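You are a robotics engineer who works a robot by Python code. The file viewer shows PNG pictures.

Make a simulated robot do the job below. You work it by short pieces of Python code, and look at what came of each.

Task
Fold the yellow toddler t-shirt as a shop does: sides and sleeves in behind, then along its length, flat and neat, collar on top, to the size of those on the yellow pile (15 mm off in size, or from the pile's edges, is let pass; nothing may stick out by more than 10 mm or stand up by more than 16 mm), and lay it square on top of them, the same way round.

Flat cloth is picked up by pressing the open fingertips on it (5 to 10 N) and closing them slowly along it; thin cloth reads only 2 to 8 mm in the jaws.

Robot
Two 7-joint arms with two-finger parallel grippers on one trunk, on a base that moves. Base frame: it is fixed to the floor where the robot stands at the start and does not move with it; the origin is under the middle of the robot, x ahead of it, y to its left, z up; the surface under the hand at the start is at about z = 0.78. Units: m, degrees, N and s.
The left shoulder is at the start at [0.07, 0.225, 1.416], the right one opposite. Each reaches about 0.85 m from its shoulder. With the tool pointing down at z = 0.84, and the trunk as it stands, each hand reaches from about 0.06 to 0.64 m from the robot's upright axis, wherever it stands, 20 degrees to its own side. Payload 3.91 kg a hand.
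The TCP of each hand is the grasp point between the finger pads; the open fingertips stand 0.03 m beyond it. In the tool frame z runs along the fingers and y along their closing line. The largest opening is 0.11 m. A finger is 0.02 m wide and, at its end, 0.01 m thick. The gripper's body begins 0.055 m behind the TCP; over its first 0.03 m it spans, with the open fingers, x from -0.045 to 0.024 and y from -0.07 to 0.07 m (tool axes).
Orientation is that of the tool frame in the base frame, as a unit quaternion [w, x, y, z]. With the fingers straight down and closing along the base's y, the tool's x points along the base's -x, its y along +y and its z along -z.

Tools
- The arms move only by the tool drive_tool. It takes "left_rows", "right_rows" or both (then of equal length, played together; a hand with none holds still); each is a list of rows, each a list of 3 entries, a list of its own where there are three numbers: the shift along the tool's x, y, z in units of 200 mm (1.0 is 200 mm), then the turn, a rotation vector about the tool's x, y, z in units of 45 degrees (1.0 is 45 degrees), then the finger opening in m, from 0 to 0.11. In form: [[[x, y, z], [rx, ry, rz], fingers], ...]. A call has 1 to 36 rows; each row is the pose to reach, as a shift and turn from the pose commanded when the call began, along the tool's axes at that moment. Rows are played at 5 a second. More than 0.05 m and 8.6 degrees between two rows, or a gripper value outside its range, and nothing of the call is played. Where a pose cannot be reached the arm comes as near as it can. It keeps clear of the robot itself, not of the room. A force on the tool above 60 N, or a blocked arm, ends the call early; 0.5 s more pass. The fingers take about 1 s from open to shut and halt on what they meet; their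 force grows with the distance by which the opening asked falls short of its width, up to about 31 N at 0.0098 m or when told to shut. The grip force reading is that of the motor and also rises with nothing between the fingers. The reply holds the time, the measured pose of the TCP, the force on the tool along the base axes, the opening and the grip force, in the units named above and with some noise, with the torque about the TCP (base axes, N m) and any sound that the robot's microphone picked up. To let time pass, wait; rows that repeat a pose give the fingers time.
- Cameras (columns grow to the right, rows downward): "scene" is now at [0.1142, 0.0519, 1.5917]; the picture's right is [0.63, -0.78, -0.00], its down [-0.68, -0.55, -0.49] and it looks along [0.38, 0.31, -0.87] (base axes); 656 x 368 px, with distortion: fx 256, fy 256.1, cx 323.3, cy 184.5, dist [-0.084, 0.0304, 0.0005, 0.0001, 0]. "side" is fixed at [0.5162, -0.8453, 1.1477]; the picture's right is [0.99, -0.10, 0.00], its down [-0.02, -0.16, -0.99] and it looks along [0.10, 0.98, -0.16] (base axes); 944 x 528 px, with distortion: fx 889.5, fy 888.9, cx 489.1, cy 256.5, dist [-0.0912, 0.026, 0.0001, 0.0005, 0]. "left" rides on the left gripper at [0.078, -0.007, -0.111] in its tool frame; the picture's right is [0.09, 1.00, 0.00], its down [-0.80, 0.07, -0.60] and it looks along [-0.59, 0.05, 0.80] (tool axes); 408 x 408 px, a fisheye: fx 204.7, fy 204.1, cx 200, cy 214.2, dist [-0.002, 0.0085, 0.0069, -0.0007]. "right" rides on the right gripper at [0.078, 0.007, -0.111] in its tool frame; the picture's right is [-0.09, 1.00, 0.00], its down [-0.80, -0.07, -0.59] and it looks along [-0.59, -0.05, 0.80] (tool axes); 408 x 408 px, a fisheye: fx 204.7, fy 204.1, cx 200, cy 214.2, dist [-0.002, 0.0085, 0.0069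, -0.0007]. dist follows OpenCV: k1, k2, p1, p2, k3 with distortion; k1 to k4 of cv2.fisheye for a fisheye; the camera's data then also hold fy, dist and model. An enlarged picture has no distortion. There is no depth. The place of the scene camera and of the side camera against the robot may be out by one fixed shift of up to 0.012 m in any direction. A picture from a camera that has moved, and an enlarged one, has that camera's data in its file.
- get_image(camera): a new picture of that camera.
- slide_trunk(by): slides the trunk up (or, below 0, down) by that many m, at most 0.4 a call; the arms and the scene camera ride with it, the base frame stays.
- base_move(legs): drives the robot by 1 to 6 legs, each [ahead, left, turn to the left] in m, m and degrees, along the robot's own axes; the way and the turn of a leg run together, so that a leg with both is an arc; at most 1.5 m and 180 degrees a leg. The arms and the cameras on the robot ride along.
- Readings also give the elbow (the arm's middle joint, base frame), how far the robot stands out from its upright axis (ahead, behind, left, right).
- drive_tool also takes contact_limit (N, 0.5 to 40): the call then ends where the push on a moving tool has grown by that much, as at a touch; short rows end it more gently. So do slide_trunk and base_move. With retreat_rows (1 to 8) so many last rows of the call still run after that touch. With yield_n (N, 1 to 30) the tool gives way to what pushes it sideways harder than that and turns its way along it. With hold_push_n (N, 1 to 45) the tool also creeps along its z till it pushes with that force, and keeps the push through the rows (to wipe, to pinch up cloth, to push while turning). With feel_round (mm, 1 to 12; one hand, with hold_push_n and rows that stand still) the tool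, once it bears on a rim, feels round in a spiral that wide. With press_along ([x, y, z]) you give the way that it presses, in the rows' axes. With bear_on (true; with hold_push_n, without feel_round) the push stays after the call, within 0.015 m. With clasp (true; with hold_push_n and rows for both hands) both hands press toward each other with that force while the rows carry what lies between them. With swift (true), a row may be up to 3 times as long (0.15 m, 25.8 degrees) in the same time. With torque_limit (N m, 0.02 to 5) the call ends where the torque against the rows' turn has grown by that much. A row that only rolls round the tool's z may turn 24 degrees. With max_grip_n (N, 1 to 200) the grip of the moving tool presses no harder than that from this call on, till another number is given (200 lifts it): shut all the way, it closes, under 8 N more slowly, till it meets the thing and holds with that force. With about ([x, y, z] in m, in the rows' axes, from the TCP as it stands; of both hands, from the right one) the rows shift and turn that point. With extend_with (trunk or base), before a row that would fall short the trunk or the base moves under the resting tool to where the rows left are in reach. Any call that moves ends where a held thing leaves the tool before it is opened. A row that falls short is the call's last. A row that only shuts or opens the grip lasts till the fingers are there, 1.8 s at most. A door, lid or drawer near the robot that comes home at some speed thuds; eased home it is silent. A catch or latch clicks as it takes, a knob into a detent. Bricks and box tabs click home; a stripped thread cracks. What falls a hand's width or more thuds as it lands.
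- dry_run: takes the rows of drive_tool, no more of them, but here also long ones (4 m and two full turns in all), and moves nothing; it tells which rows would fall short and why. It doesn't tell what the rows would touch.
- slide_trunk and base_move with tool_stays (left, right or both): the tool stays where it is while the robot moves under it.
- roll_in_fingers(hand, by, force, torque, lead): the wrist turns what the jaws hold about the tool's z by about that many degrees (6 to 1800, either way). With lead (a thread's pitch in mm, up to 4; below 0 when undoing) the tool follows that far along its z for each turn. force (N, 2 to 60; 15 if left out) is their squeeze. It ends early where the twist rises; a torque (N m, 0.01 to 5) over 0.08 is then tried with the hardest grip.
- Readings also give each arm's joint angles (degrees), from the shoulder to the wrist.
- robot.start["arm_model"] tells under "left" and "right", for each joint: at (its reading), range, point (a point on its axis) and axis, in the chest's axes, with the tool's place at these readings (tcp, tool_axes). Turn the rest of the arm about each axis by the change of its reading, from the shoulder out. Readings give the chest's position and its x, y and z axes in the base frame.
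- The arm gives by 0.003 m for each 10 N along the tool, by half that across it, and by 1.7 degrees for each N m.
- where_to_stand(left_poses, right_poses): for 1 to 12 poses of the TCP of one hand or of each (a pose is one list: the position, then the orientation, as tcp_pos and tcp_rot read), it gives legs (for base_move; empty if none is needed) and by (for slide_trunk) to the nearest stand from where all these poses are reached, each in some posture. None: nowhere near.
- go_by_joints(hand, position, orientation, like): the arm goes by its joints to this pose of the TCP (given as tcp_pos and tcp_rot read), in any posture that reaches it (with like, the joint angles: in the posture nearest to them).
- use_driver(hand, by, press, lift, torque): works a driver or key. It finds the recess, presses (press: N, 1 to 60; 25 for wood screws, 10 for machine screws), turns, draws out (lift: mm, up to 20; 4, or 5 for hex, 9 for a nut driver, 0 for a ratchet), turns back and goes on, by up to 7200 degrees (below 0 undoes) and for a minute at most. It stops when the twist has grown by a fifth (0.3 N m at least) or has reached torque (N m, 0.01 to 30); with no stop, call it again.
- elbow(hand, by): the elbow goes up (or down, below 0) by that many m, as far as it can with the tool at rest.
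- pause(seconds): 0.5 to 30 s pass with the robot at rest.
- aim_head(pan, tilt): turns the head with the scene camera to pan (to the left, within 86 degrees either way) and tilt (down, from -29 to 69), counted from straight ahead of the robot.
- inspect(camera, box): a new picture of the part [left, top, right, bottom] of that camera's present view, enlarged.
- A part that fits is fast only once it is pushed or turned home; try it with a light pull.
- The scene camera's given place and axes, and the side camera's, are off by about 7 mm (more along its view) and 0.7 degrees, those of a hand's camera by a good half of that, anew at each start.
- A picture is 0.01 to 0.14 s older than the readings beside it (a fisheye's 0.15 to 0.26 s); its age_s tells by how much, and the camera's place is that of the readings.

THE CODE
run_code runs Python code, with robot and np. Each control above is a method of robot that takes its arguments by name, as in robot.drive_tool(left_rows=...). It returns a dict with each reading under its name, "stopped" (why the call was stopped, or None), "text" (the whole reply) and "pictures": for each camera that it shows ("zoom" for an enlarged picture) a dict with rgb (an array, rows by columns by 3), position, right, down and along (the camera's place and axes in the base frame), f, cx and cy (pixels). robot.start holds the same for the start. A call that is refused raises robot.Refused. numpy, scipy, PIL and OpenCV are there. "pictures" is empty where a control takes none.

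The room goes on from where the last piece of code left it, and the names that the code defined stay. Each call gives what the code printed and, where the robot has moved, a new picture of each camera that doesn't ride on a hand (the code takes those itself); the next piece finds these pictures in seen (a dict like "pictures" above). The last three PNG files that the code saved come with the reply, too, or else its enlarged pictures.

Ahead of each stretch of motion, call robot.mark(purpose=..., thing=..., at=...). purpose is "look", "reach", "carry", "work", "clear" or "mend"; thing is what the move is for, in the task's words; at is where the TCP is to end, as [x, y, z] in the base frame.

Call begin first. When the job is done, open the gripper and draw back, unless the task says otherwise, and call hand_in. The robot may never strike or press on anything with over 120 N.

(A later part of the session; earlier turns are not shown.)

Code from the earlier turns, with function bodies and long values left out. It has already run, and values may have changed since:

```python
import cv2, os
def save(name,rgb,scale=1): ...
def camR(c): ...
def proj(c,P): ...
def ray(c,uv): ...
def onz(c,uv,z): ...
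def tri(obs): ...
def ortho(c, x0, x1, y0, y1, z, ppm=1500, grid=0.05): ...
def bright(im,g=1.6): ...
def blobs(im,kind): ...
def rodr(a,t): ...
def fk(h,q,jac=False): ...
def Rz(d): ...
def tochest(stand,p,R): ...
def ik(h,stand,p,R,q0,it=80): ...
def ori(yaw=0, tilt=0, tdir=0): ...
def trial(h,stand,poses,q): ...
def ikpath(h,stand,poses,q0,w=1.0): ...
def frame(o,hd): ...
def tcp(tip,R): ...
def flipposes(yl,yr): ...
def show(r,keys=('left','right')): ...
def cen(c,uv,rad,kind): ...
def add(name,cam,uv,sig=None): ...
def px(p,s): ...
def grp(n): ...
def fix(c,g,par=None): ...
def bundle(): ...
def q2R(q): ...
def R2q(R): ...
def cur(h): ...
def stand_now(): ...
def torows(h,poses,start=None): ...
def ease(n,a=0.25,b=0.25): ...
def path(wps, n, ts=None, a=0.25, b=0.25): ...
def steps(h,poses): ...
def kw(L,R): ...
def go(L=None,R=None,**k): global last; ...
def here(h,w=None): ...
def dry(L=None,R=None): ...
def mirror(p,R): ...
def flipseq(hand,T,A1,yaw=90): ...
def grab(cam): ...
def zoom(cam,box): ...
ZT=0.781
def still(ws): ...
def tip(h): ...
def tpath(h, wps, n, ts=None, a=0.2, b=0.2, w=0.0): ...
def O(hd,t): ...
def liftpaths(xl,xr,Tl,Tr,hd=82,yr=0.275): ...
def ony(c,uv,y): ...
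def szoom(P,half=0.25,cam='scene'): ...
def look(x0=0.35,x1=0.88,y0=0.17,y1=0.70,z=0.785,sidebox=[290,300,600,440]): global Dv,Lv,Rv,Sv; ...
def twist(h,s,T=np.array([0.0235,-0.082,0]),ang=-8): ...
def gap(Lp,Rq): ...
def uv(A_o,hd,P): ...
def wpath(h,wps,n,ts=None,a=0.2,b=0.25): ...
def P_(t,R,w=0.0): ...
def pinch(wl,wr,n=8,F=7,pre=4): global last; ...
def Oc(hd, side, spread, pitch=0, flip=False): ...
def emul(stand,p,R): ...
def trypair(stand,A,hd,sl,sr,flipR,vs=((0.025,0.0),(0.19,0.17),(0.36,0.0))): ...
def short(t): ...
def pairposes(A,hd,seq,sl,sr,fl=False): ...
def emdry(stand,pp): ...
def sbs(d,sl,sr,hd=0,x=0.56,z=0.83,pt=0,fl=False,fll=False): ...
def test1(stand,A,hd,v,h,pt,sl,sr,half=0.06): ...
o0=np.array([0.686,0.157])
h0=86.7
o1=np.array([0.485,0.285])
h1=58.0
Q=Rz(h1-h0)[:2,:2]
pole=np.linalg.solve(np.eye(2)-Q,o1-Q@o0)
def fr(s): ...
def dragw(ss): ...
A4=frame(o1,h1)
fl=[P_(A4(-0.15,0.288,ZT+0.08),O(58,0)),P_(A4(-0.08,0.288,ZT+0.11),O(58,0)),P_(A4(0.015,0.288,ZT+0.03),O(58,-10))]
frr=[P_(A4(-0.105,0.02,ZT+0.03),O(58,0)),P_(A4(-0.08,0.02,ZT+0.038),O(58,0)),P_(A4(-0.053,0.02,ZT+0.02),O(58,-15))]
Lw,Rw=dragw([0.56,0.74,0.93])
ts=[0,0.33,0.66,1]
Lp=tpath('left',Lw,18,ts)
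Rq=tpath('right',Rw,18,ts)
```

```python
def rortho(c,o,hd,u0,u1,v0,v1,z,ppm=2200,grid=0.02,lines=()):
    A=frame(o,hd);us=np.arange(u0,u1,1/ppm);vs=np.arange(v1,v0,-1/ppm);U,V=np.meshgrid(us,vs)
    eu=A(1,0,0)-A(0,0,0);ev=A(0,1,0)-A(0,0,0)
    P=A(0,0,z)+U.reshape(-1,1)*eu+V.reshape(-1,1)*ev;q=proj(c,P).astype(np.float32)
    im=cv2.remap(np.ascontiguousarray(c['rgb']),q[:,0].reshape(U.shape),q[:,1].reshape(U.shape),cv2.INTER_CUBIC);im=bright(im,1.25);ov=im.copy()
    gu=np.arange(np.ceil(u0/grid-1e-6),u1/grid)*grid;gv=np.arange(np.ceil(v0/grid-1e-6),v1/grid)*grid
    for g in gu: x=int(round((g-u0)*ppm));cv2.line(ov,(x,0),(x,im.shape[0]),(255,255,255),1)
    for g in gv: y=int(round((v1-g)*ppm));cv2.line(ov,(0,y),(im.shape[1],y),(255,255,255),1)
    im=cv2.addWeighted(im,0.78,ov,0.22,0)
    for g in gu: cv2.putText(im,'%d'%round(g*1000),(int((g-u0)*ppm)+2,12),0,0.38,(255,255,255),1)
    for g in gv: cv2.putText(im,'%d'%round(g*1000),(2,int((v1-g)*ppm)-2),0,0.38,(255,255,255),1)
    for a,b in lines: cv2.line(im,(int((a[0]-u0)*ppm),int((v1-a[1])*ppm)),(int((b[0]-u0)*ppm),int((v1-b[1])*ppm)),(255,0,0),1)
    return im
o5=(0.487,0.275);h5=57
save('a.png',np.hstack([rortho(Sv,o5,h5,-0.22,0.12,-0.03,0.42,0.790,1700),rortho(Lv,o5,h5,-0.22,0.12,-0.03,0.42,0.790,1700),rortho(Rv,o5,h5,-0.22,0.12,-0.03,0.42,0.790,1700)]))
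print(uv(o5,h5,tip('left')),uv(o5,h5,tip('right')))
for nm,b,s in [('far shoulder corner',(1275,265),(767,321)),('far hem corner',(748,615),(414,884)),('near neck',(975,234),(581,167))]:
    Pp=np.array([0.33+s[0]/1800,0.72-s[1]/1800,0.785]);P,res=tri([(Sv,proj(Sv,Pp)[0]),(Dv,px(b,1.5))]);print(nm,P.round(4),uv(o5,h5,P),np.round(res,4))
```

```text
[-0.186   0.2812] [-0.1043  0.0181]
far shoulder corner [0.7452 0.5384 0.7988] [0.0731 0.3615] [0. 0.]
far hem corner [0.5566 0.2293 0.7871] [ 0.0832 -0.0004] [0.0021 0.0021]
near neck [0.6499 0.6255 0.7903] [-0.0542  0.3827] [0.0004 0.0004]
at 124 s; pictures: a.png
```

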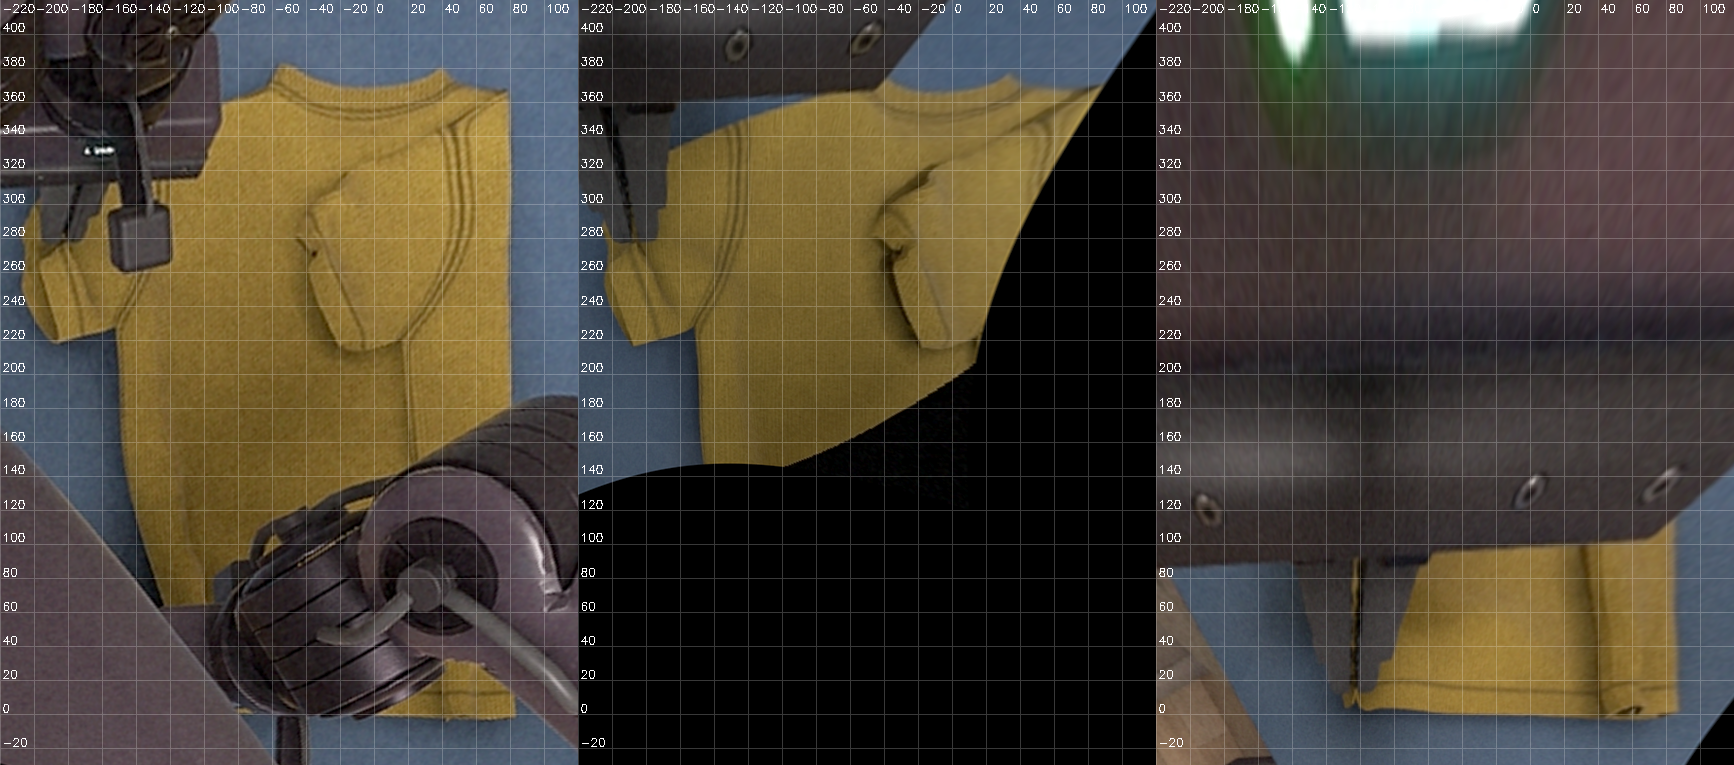

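```python
A5=frame(o5,h5)
Lw=[(A5(-0.155,0.281,ZT+0.072),O(59,0)),(A5(-0.09,0.281,ZT+0.098),O(58,-5)),(A5(-0.03,0.281,ZT+0.076),O(57.5,-12)),(A5(0.004,0.281,ZT+0.036),O(57.5,-18))]
Rw=[(A5(-0.098,0.018,ZT+0.032),O(59,0)),(A5(-0.075,0.018,ZT+0.042),O(58,-6)),(A5(-0.046,0.018,ZT+0.036),O(57.5,-14)),(A5(-0.027,0.018,ZT+0.022),O(57.5,-20))]
ts=[0,0.25,0.52,0.78,1]
Lp=tpath('left',Lw,26,ts);Rq=tpath('right',Rw,26,ts);gap(Lp,Rq);r=dry(Lp,Rq)
def look5(zr=0.790,sidebox=[290,300,570,440]):
    look(x0=0.33,x1=0.83,y0=0.20,y1=0.70,sidebox=sidebox)
    save('a.png',np.hstack([rortho(c,o5,h5,-0.14,0.12,-0.03,0.42,zr,2000) for c in (Sv,Lv,Rv)]))
if 'every row' in r['text']:
    robot.mark(purpose='work',thing='fold the near side and sleeve in',at=Lp[-1][0].tolist())
    go(Lp,Rq);look5()
```

```text
[0.275 0.275 0.275 0.274 0.273 0.273 0.272 0.272 0.271 0.271 0.27  0.27
 0.269 0.269 0.269 0.268 0.267 0.267 0.267 0.266 0.266 0.266 0.265 0.265
 0.265 0.265]
steps (np.float64(0.0132), np.float64(1.2)) (np.float64(0.0062), np.float64(1.4)) | every row is in reach
t 131.6 stopped: None
left pos [0.6504 0.5032 0.8455] rot [-0.074 -0.475  0.866  0.137] F [-2.1, -2.1, 0.9] w 0.0022 g 30.8 q [30.8, -0.1, -13.0, 59.9, -1.2, -106.4, 68.9]
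right pos [0.4823 0.2986 0.8315] rot [-0.084 -0.473  0.864  0.149] F [-1.6, -0.9, -0.4] w 0.0022 g 8.6 q [71.3, 19.5, -105.4, 84.3, -64.5, 4.0, 96.5]
base [0.1013, 0.3184, -0.0] chest [0.1075, 0.3206, 1.2965]
at 132 s; pictures: scene, side, b.png, c.png, a.png
```

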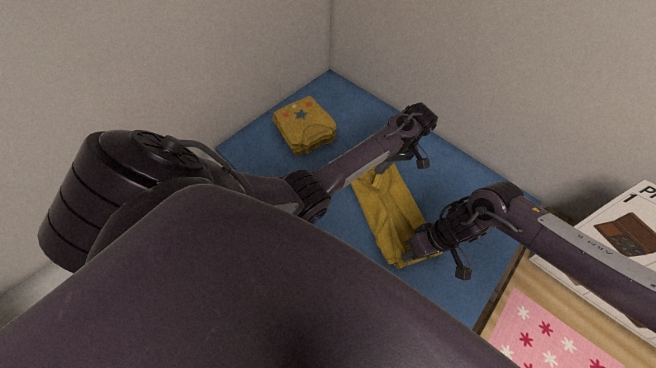

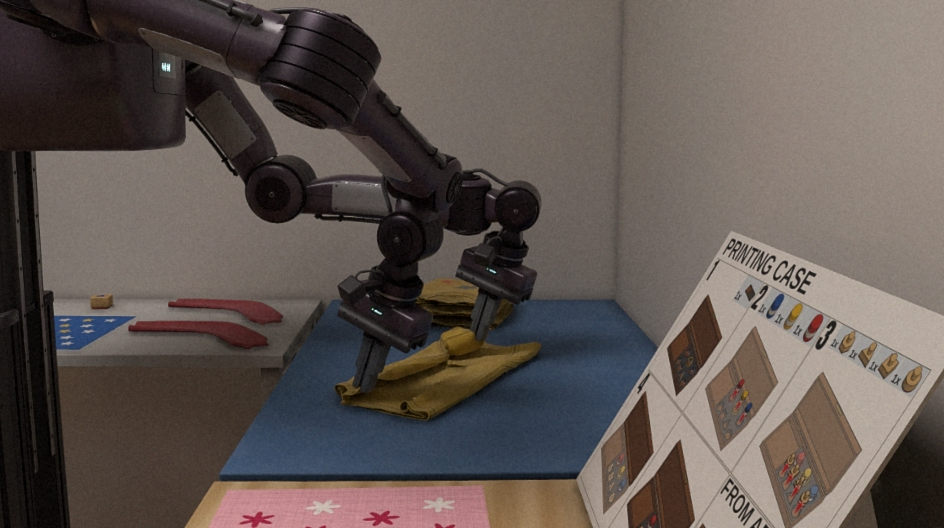

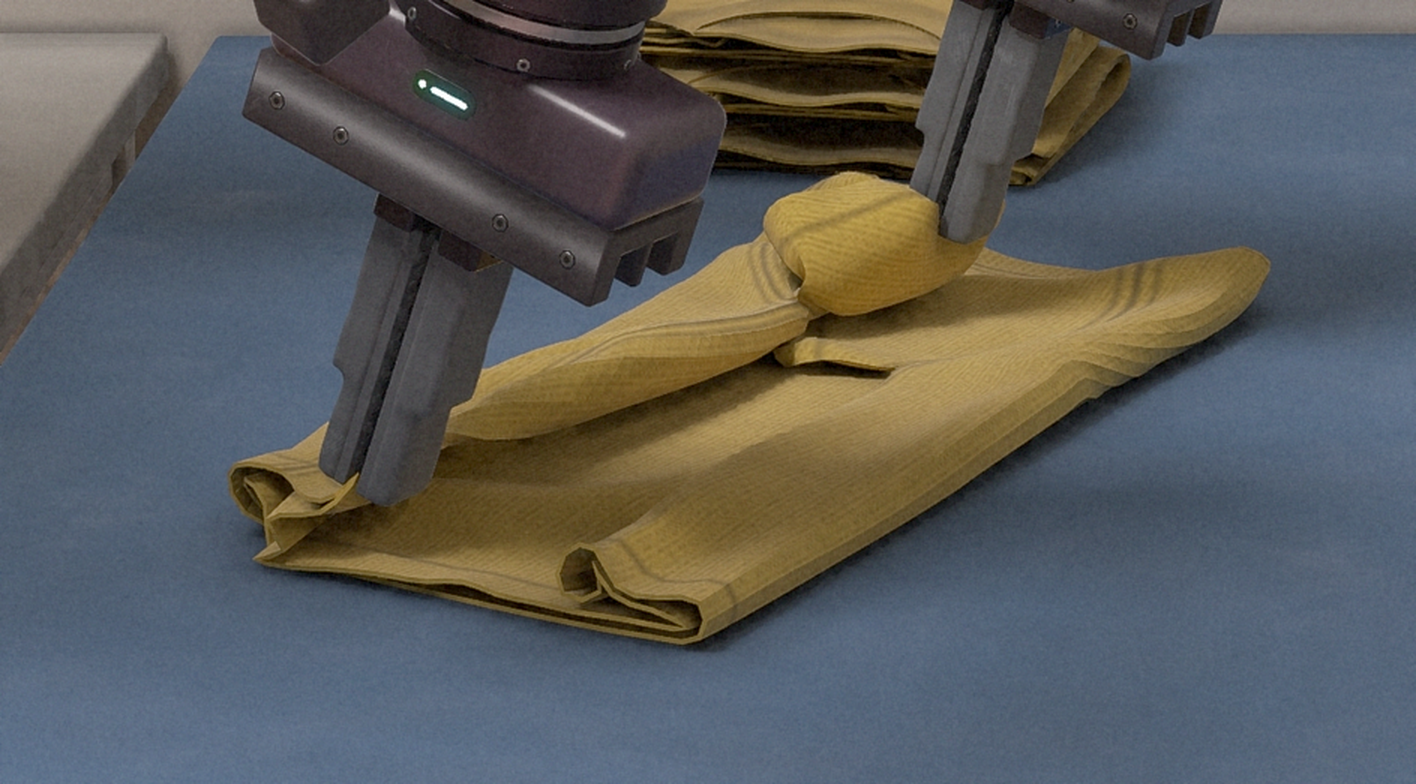

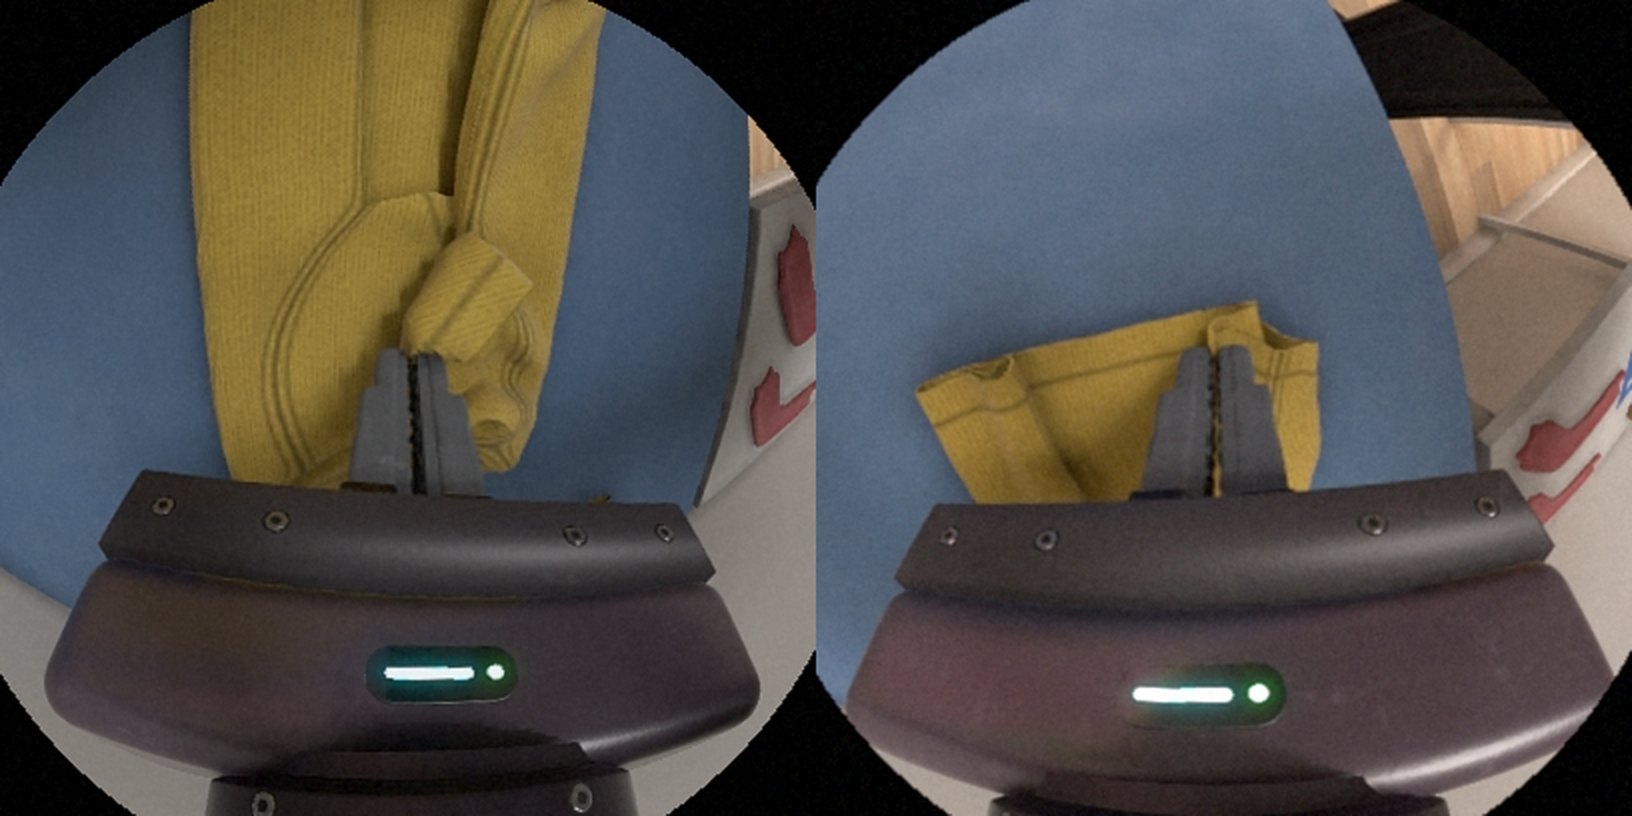

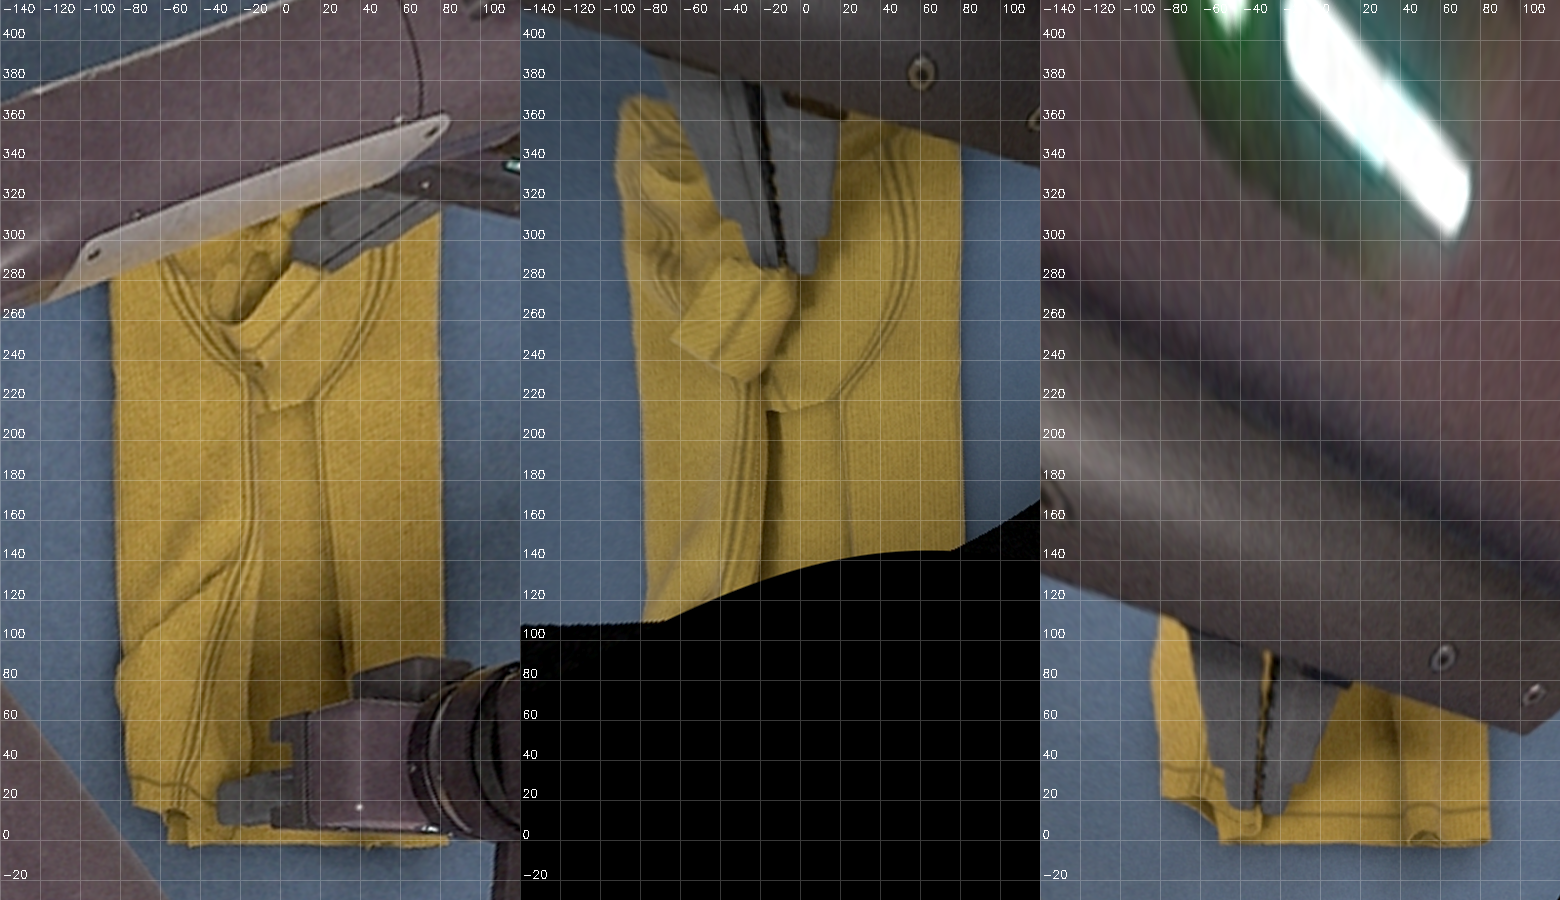

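```python
Z=fix(zoom('side',[325,362,445,425]),'side');save('a.png',bright(Z['rgb'],1.6),1.5)
Zr=zoom('right',[160,130,280,250]);Zl=zoom('left',[170,90,300,250])
save('b.png',bright(np.hstack([Zr['rgb'],Zl['rgb']]),1.3),2)
```

```text
at 132 s; pictures: a.png, b.png
```

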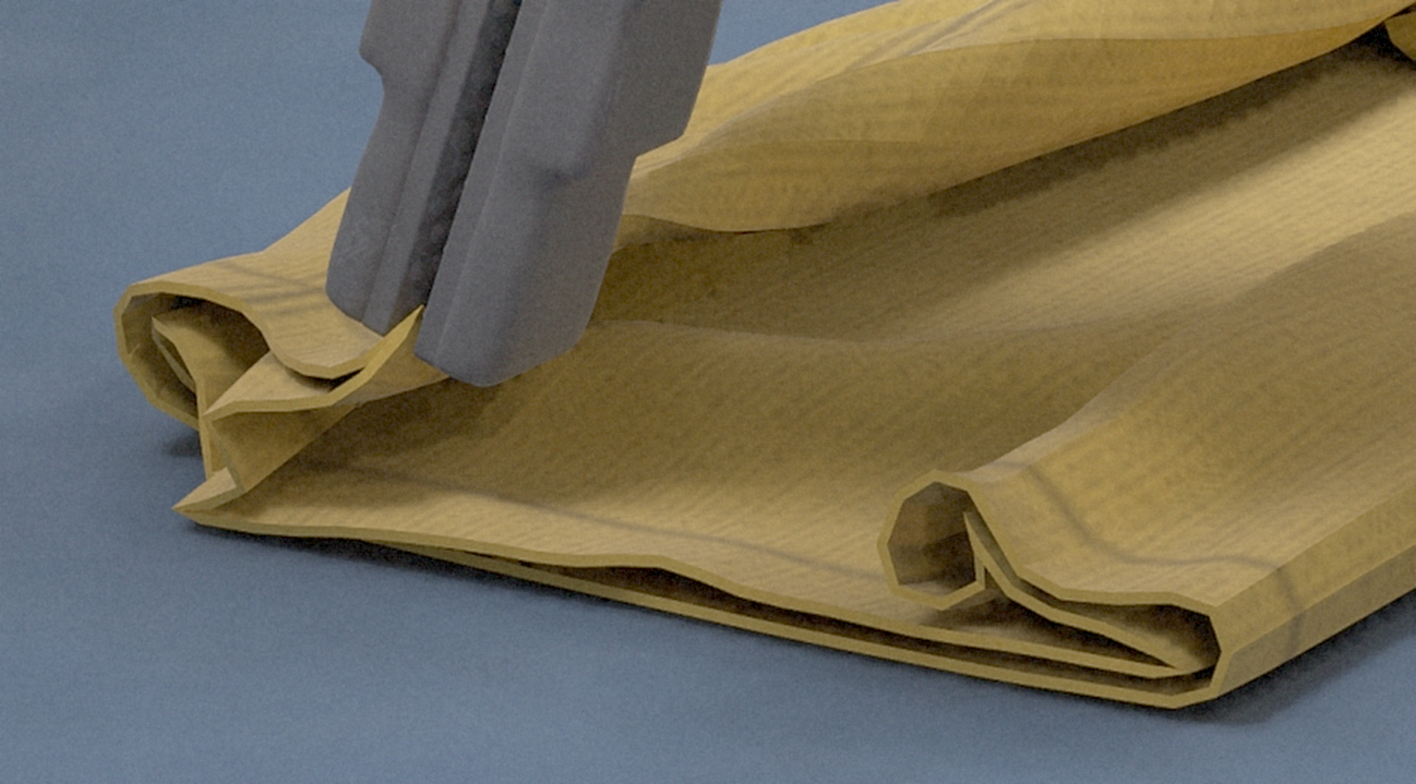

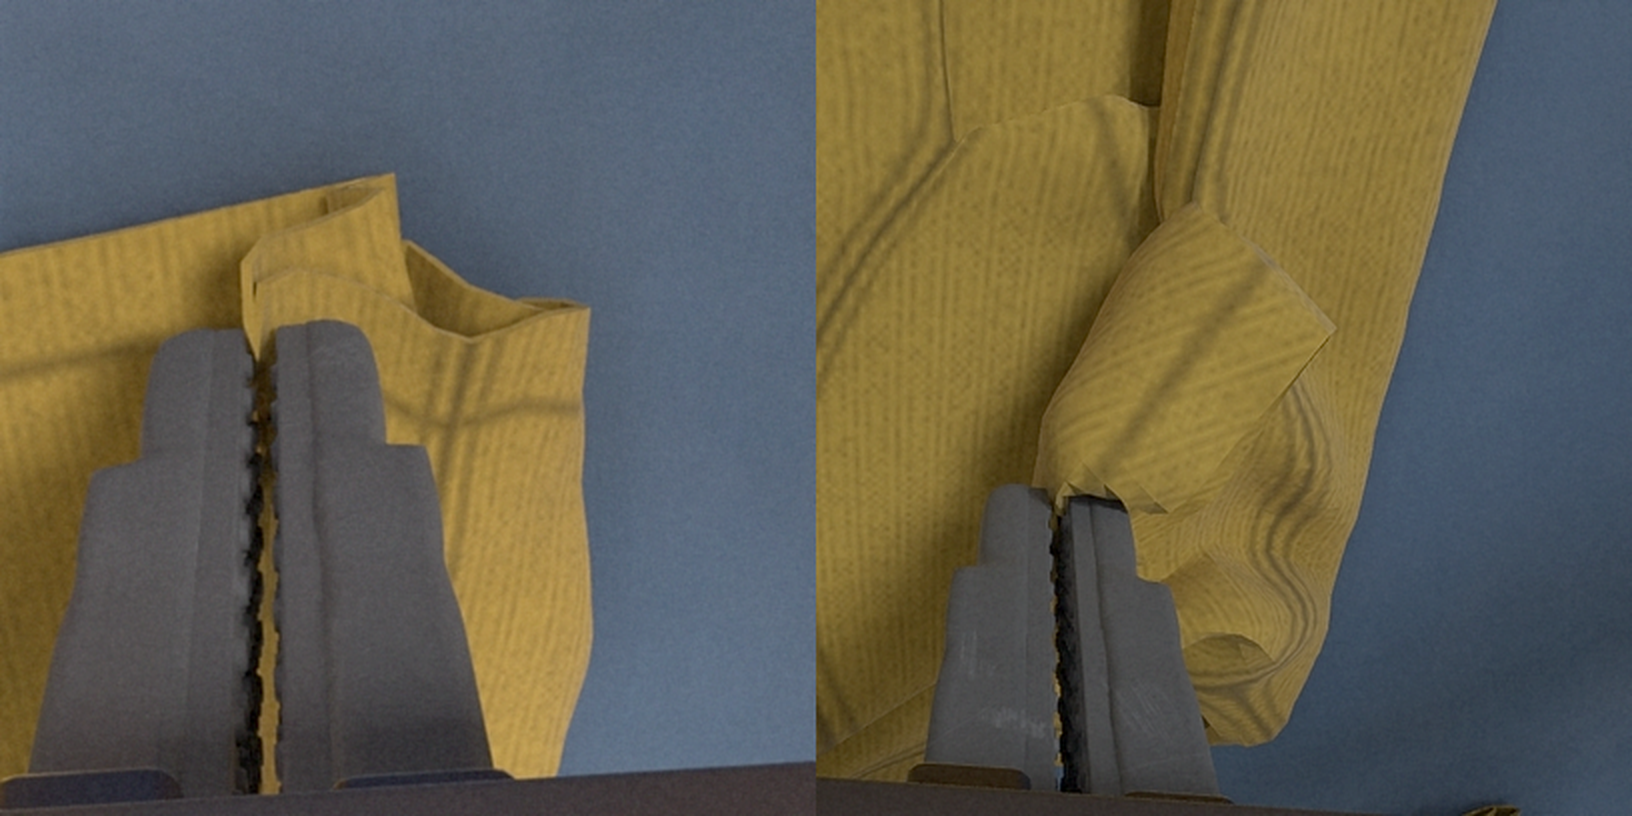

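```python
Rl=O(57.5,-20);Rr=O(57.5,-24)
Lw=[(A5(0.008,0.281,ZT+0.029),Rl,0.0),(A5(0.009,0.281,ZT+0.028),Rl,0.0),(A5(0.012,0.281,ZT+0.028),Rl,0.03),(A5(0.018,0.281,ZT+0.032),Rl,0.04),(A5(0.03,0.281,ZT+0.085),O(57.5,-8),0.04)]
Rw=[(A5(-0.025,0.018,ZT+0.016),Rr,0.0),(A5(-0.025,0.018,ZT+0.015),Rr,0.0),(A5(-0.014,0.018,ZT+0.020),Rr,0.022),(A5(-0.010,0.018,ZT+0.023),Rr,0.028),(A5(0.0,0.018,ZT+0.07),O(57.5,-8),0.028)]
ts=[0,0.17,0.22,0.5,0.65,1]
def wpath0(h,wps,n,ts,a=0.05,b=0.15):
    ps=path([(tip(h),cur(h)[1],0.0)]+[(np.array(t,float),R,w) for t,R,w in wps],n,ts,a,b)
    return [(tcp(t,R),R,ww if ww>0.005 else 0.0) for t,R,ww in ps]
Lp=wpath0('left',Lw,18,ts);Rq=wpath0('right',Rw,18,ts);r=dry(Lp,Rq)
if 'every row' in r['text']:
    robot.mark(purpose='clear',thing='let go of the folded side',at=Lp[-1][0].tolist())
    go(Lp,Rq);look5(sidebox=[320,315,560,430])
```

```text
steps (np.float64(0.012), np.float64(2.0)) (np.float64(0.0109), np.float64(2.7)) | every row is in reach
t 135.9 stopped: None
left pos [0.6693 0.4915 0.8955] rot [-0.035 -0.479  0.875  0.062] F [-3.1, -1.3, 0.4] w 0.0391 g 0.0 q [29.0, -1.6, -9.1, 71.3, -0.7, -107.4, 66.5]
right pos [0.5006 0.2873 0.8806] rot [-0.034 -0.479  0.875  0.063] F [-1.0, -0.1, -0.8] w 0.0274 g 0.1 q [78.9, 21.0, -105.0, 94.6, -69.5, -4.1, 105.5]
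base [0.1013, 0.3184, -0.0] chest [0.1075, 0.3204, 1.295]
at 136 s; pictures: scene, side, b.png, c.png, a.png
```

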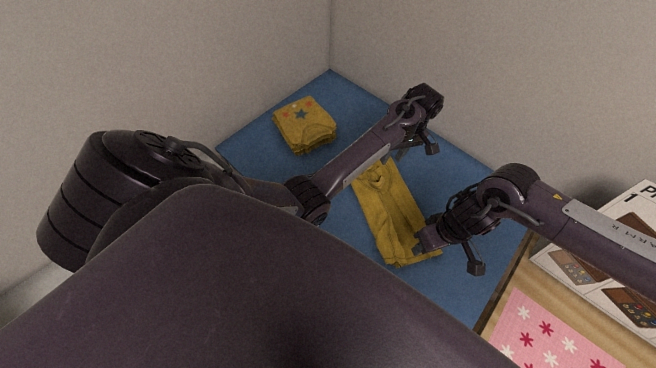

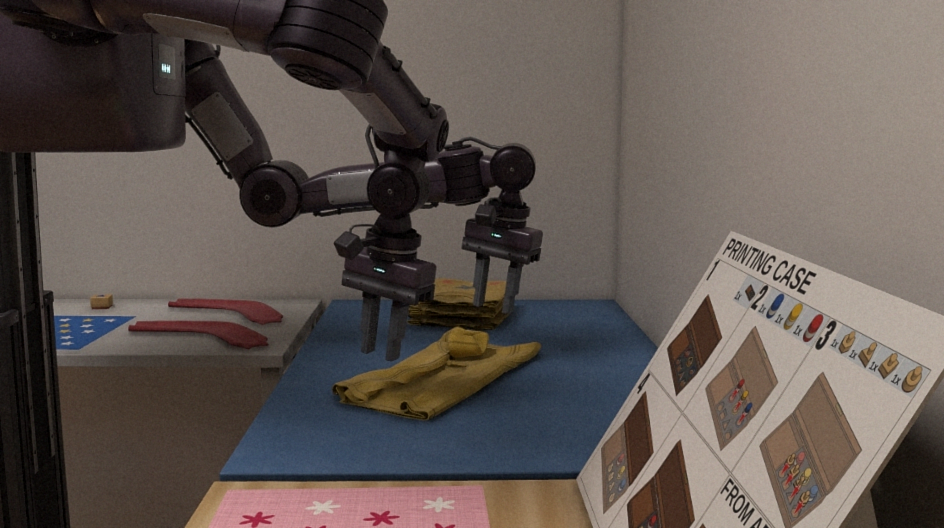

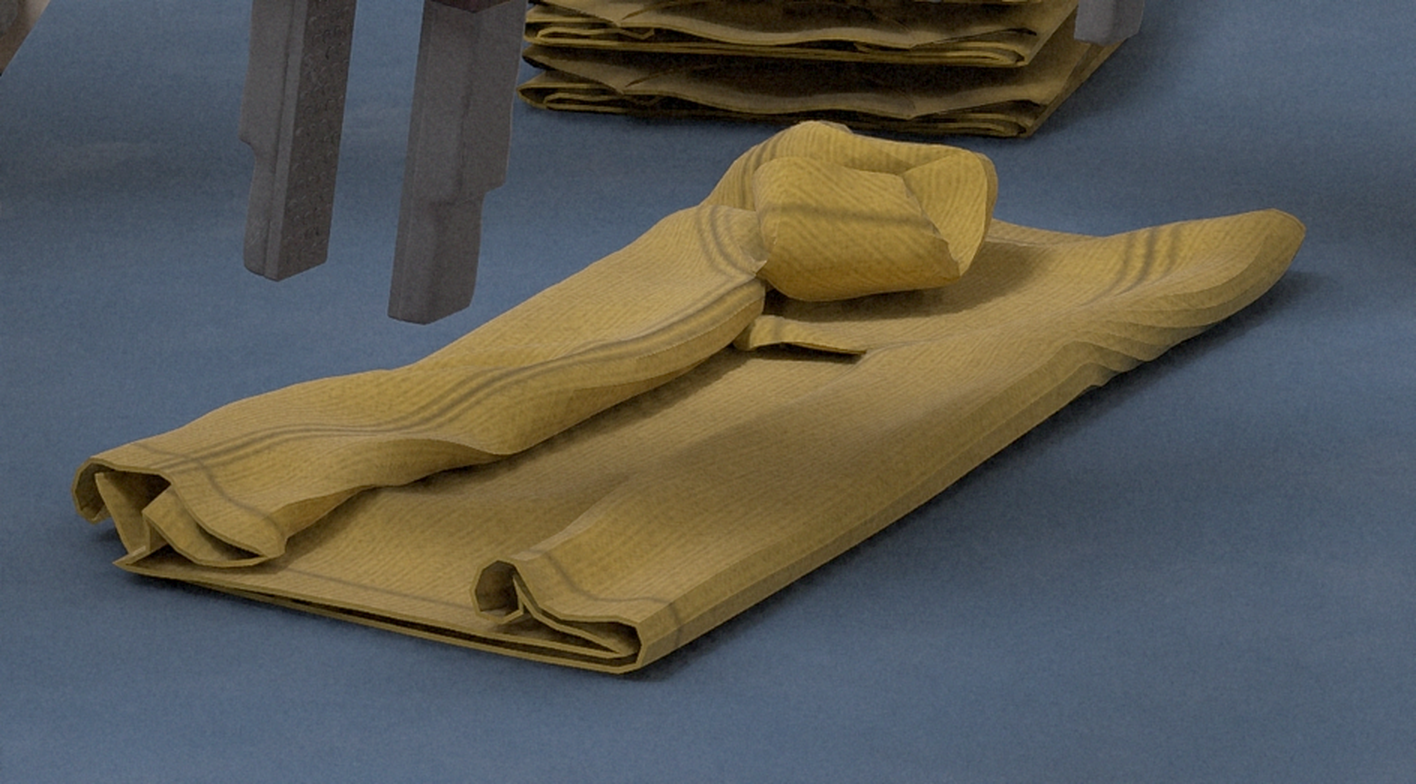

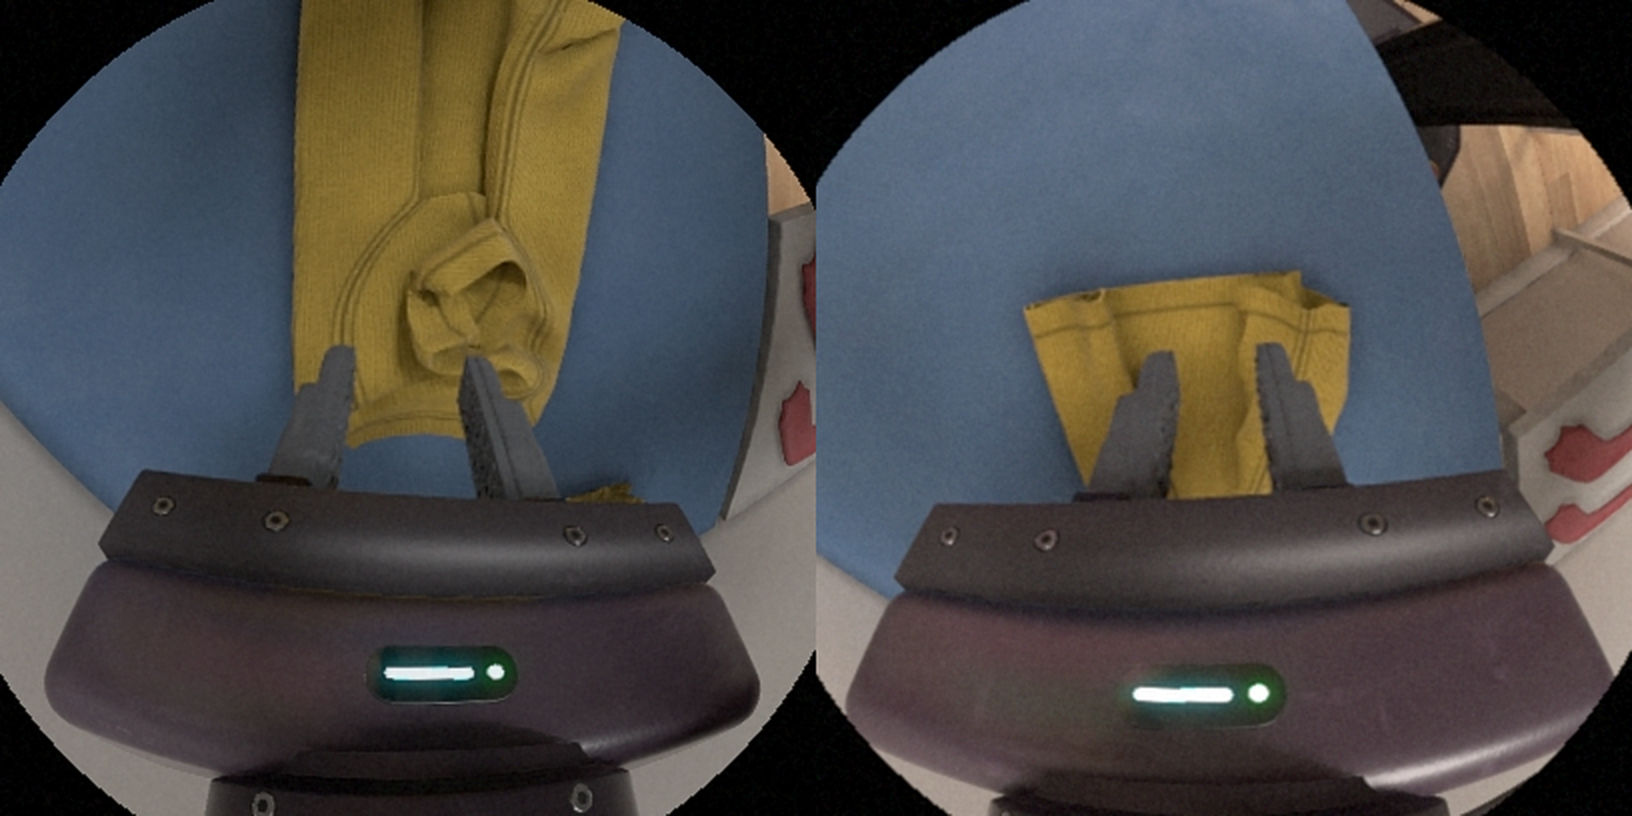

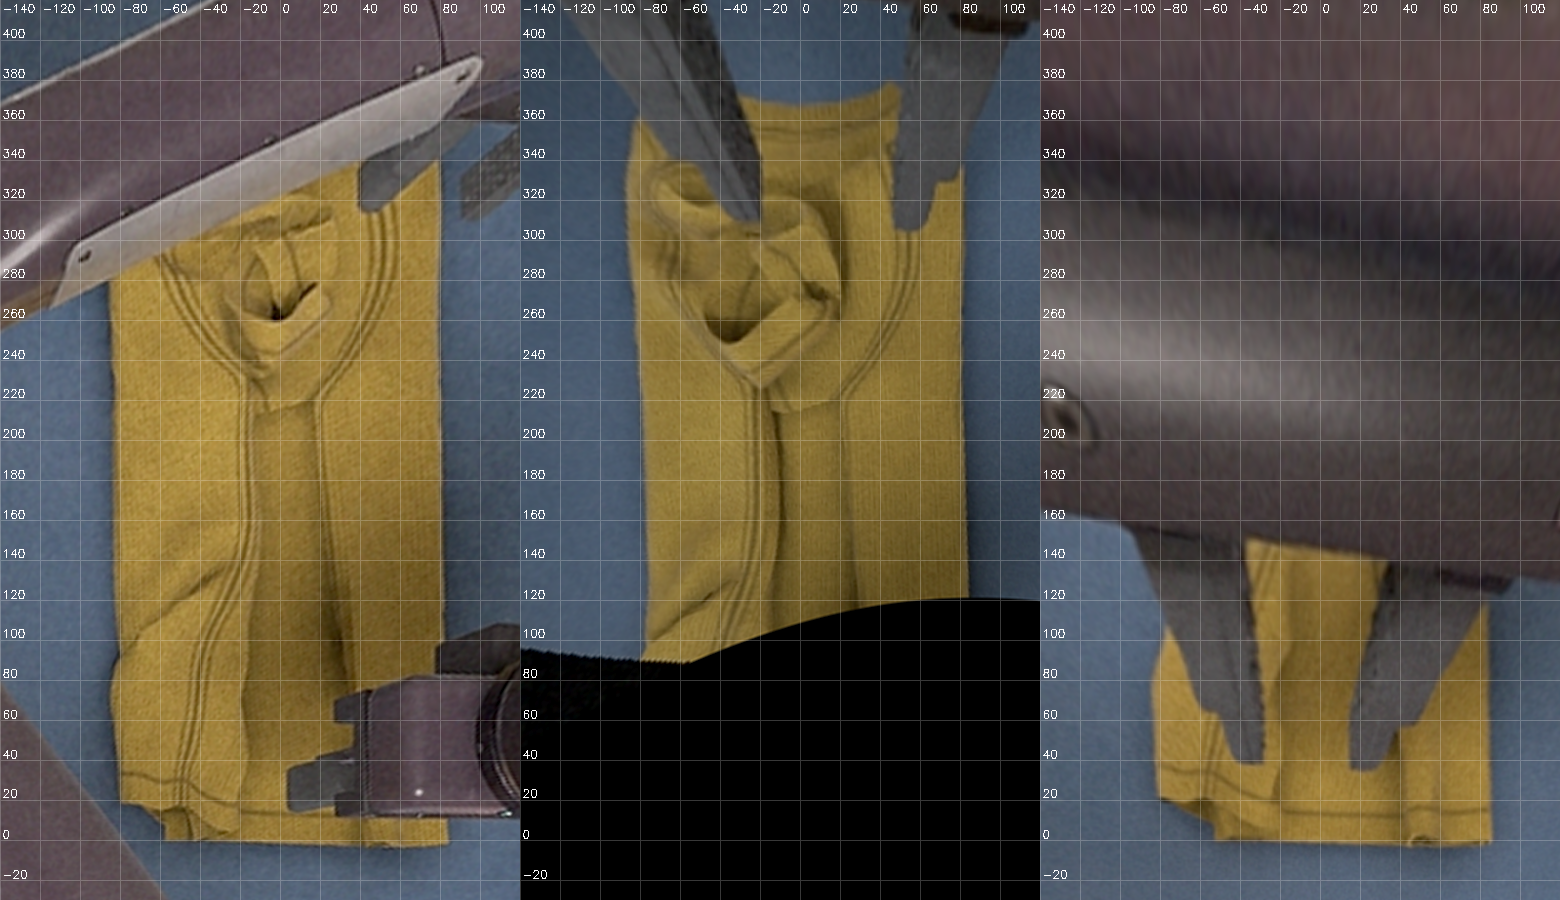

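```python
Z=fix(zoom('side',[415,315,515,375]),'side');save('a.png',bright(Z['rgb'],1.6),1.5)
Zl=fix(zoom('left',[185,95,295,215]),'left');Zs=szoom(A5(-0.02,0.28,0.80),0.06)
save('b.png',bright(Zl['rgb'],1.3),2.5);save('c.png',bright(Zs['rgb'],1.3),2)
```

```text
at 136 s; pictures: a.png, b.png, c.png
```

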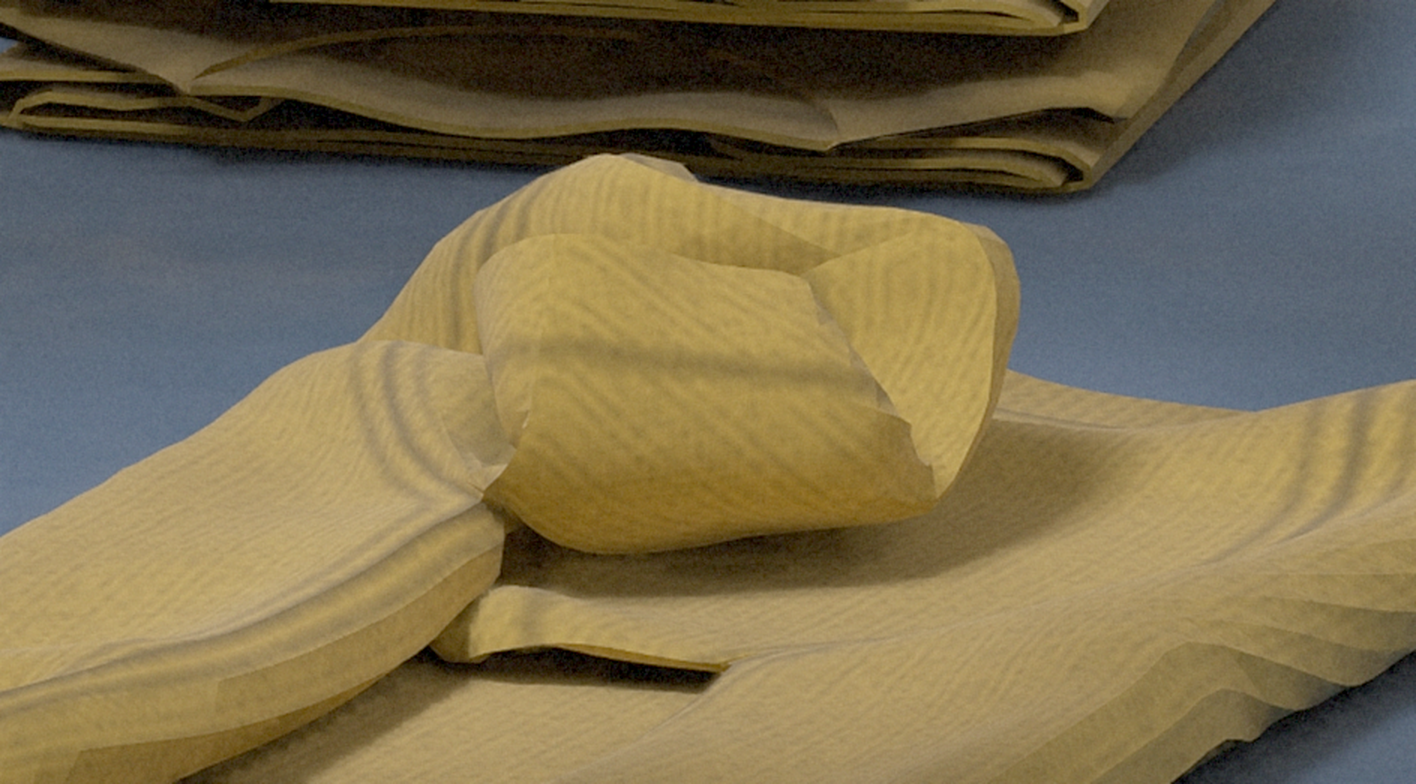

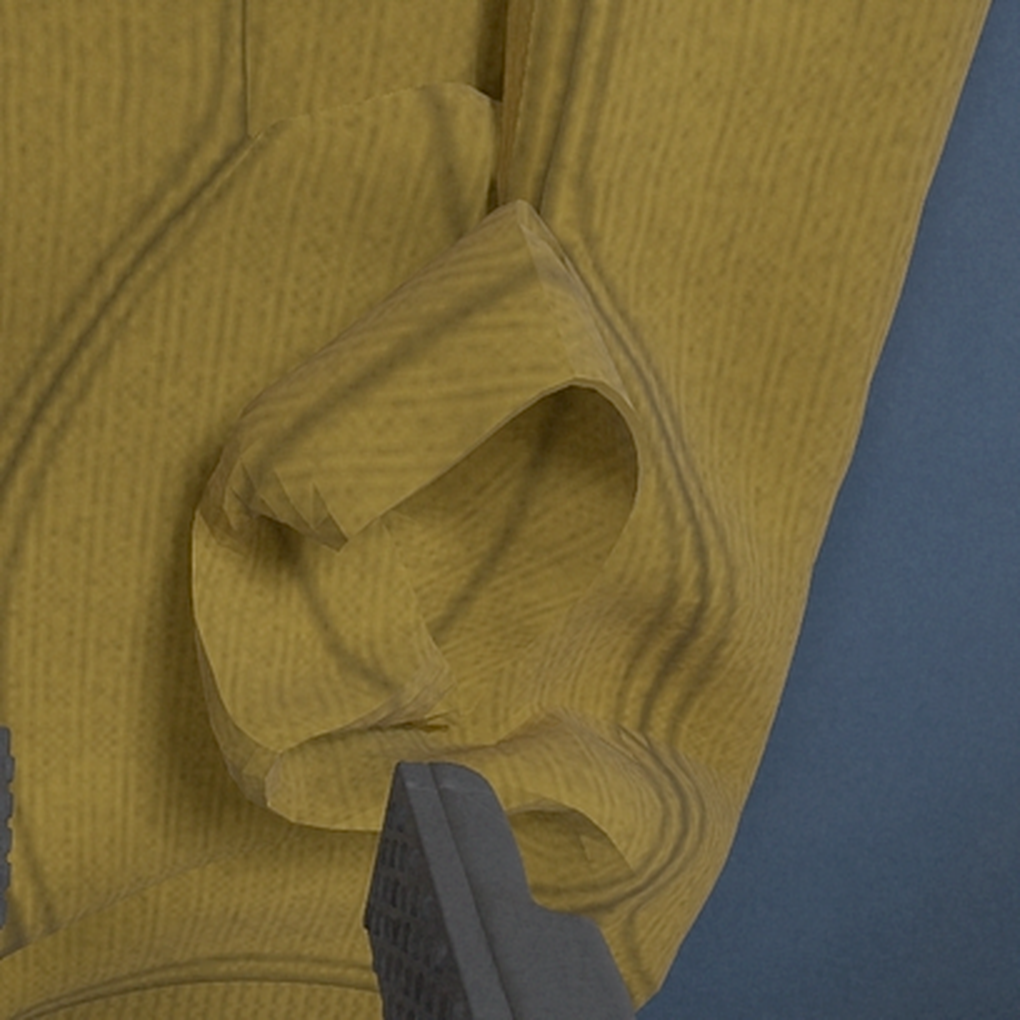

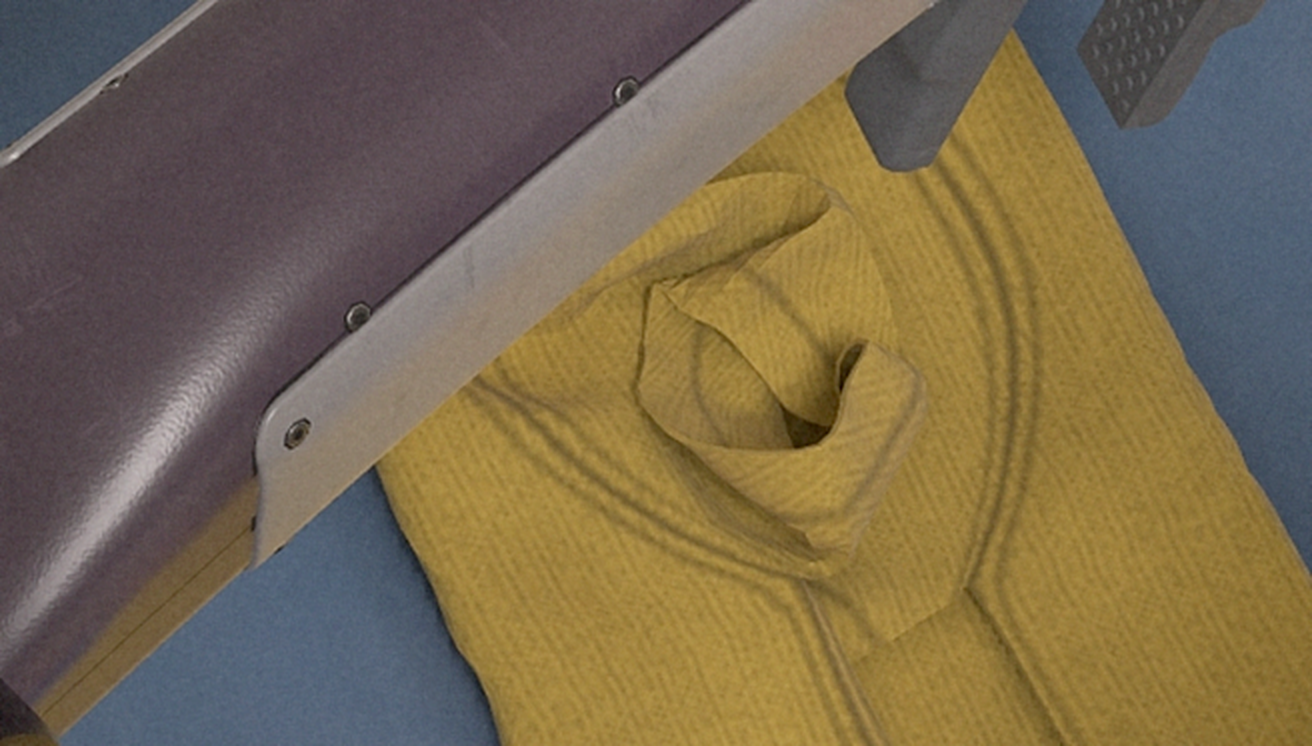

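```python
def uvz(P): return np.r_[uv(o5,h5,P),round(P[2]-ZT,4)]
for nm,obs in [('A ridge',[(Zl,px((345,547),2.5)),(Z,px((805,277),1.5))]),('A2',[(Zl,px((345,547),2.5)),(Zs,px((848,347),2))]),
               ('B underarm rim',[(Zl,px((590,382),2.5)),(Z,px((545,236),1.5))]),
               ('C tip',[(Zl,px((445,690),2.5)),(Zs,px((660,286),2))]),
               ('D turn',[(Zl,px((268,750),2.5)),(Zs,px((832,200),2)),(Z,px((985,238),1.5))]),
               ('E ridge low',[(Zl,px((197,515),2.5)),(Z,px((935,500),1.5))]),
               ('F armpit',[(Zl,px((520,203),2.5)),(Z,px((520,430),1.5))]),
               ('G near rim',[(Zl,px((637,470),2.5)),(Zs,px((642,395),2))])]:
    P,res=tri(obs);print(nm,uvz(P),np.round(res,4))
```

```text
A ridge [0.0047 0.2628 0.0433] [0.0015 0.0015]
A2 [0.0038 0.2654 0.0349] [0.0007 0.0007]
B underarm rim [-0.0185  0.24    0.0504] [0.0006 0.0006]
C tip [-0.0208  0.2931  0.0223] [0.0016 0.0016]
D turn [0.0114 0.2929 0.0423] [0.0004 0.0004 0.0003]
E ridge low [0.0194 0.2677 0.0171] [0.0014 0.0014]
F armpit [-0.0128  0.2243  0.0314] [0.0009 0.0009]
G near rim [-0.0377  0.2597  0.035 ] [0.006 0.006]
at 136 s; pictures: none, as the robot has not moved
```

```python
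Rw_=Oc(57,-1,6)
Lw=[(A5(-0.02,0.272,ZT+0.085),Rz(-45)@O(57,3),0.033),(A5(-0.058,0.263,ZT+0.062),Rw_,0.026),(A5(-0.060,0.263,ZT+0.045),Rw_,0.026)]
Lp=wpath('left',Lw,18,[0,0.45,0.88,1]);r=dry(Lp,None)
if 'every row' in r['text']:
    robot.mark(purpose='mend',thing='stroke the sleeve flat',at=Lp[-1][0].tolist())
    go(Lp,None);look5(sidebox=[400,300,560,400])
```

```text
steps (np.float64(0.0087), np.float64(7.0)) None | left hand would fall short: row 9, 10, 11, 12, 13, 14, 15, 16, 17, 18 (row 9: the arm would meet the robot's body; short by 0.007 m and 7.0 degrees; another posture of the arm reaches the last pose; with extend_with the robot looks for a place from which the rows are in reach)
at 136 s; pictures: scene, side
```

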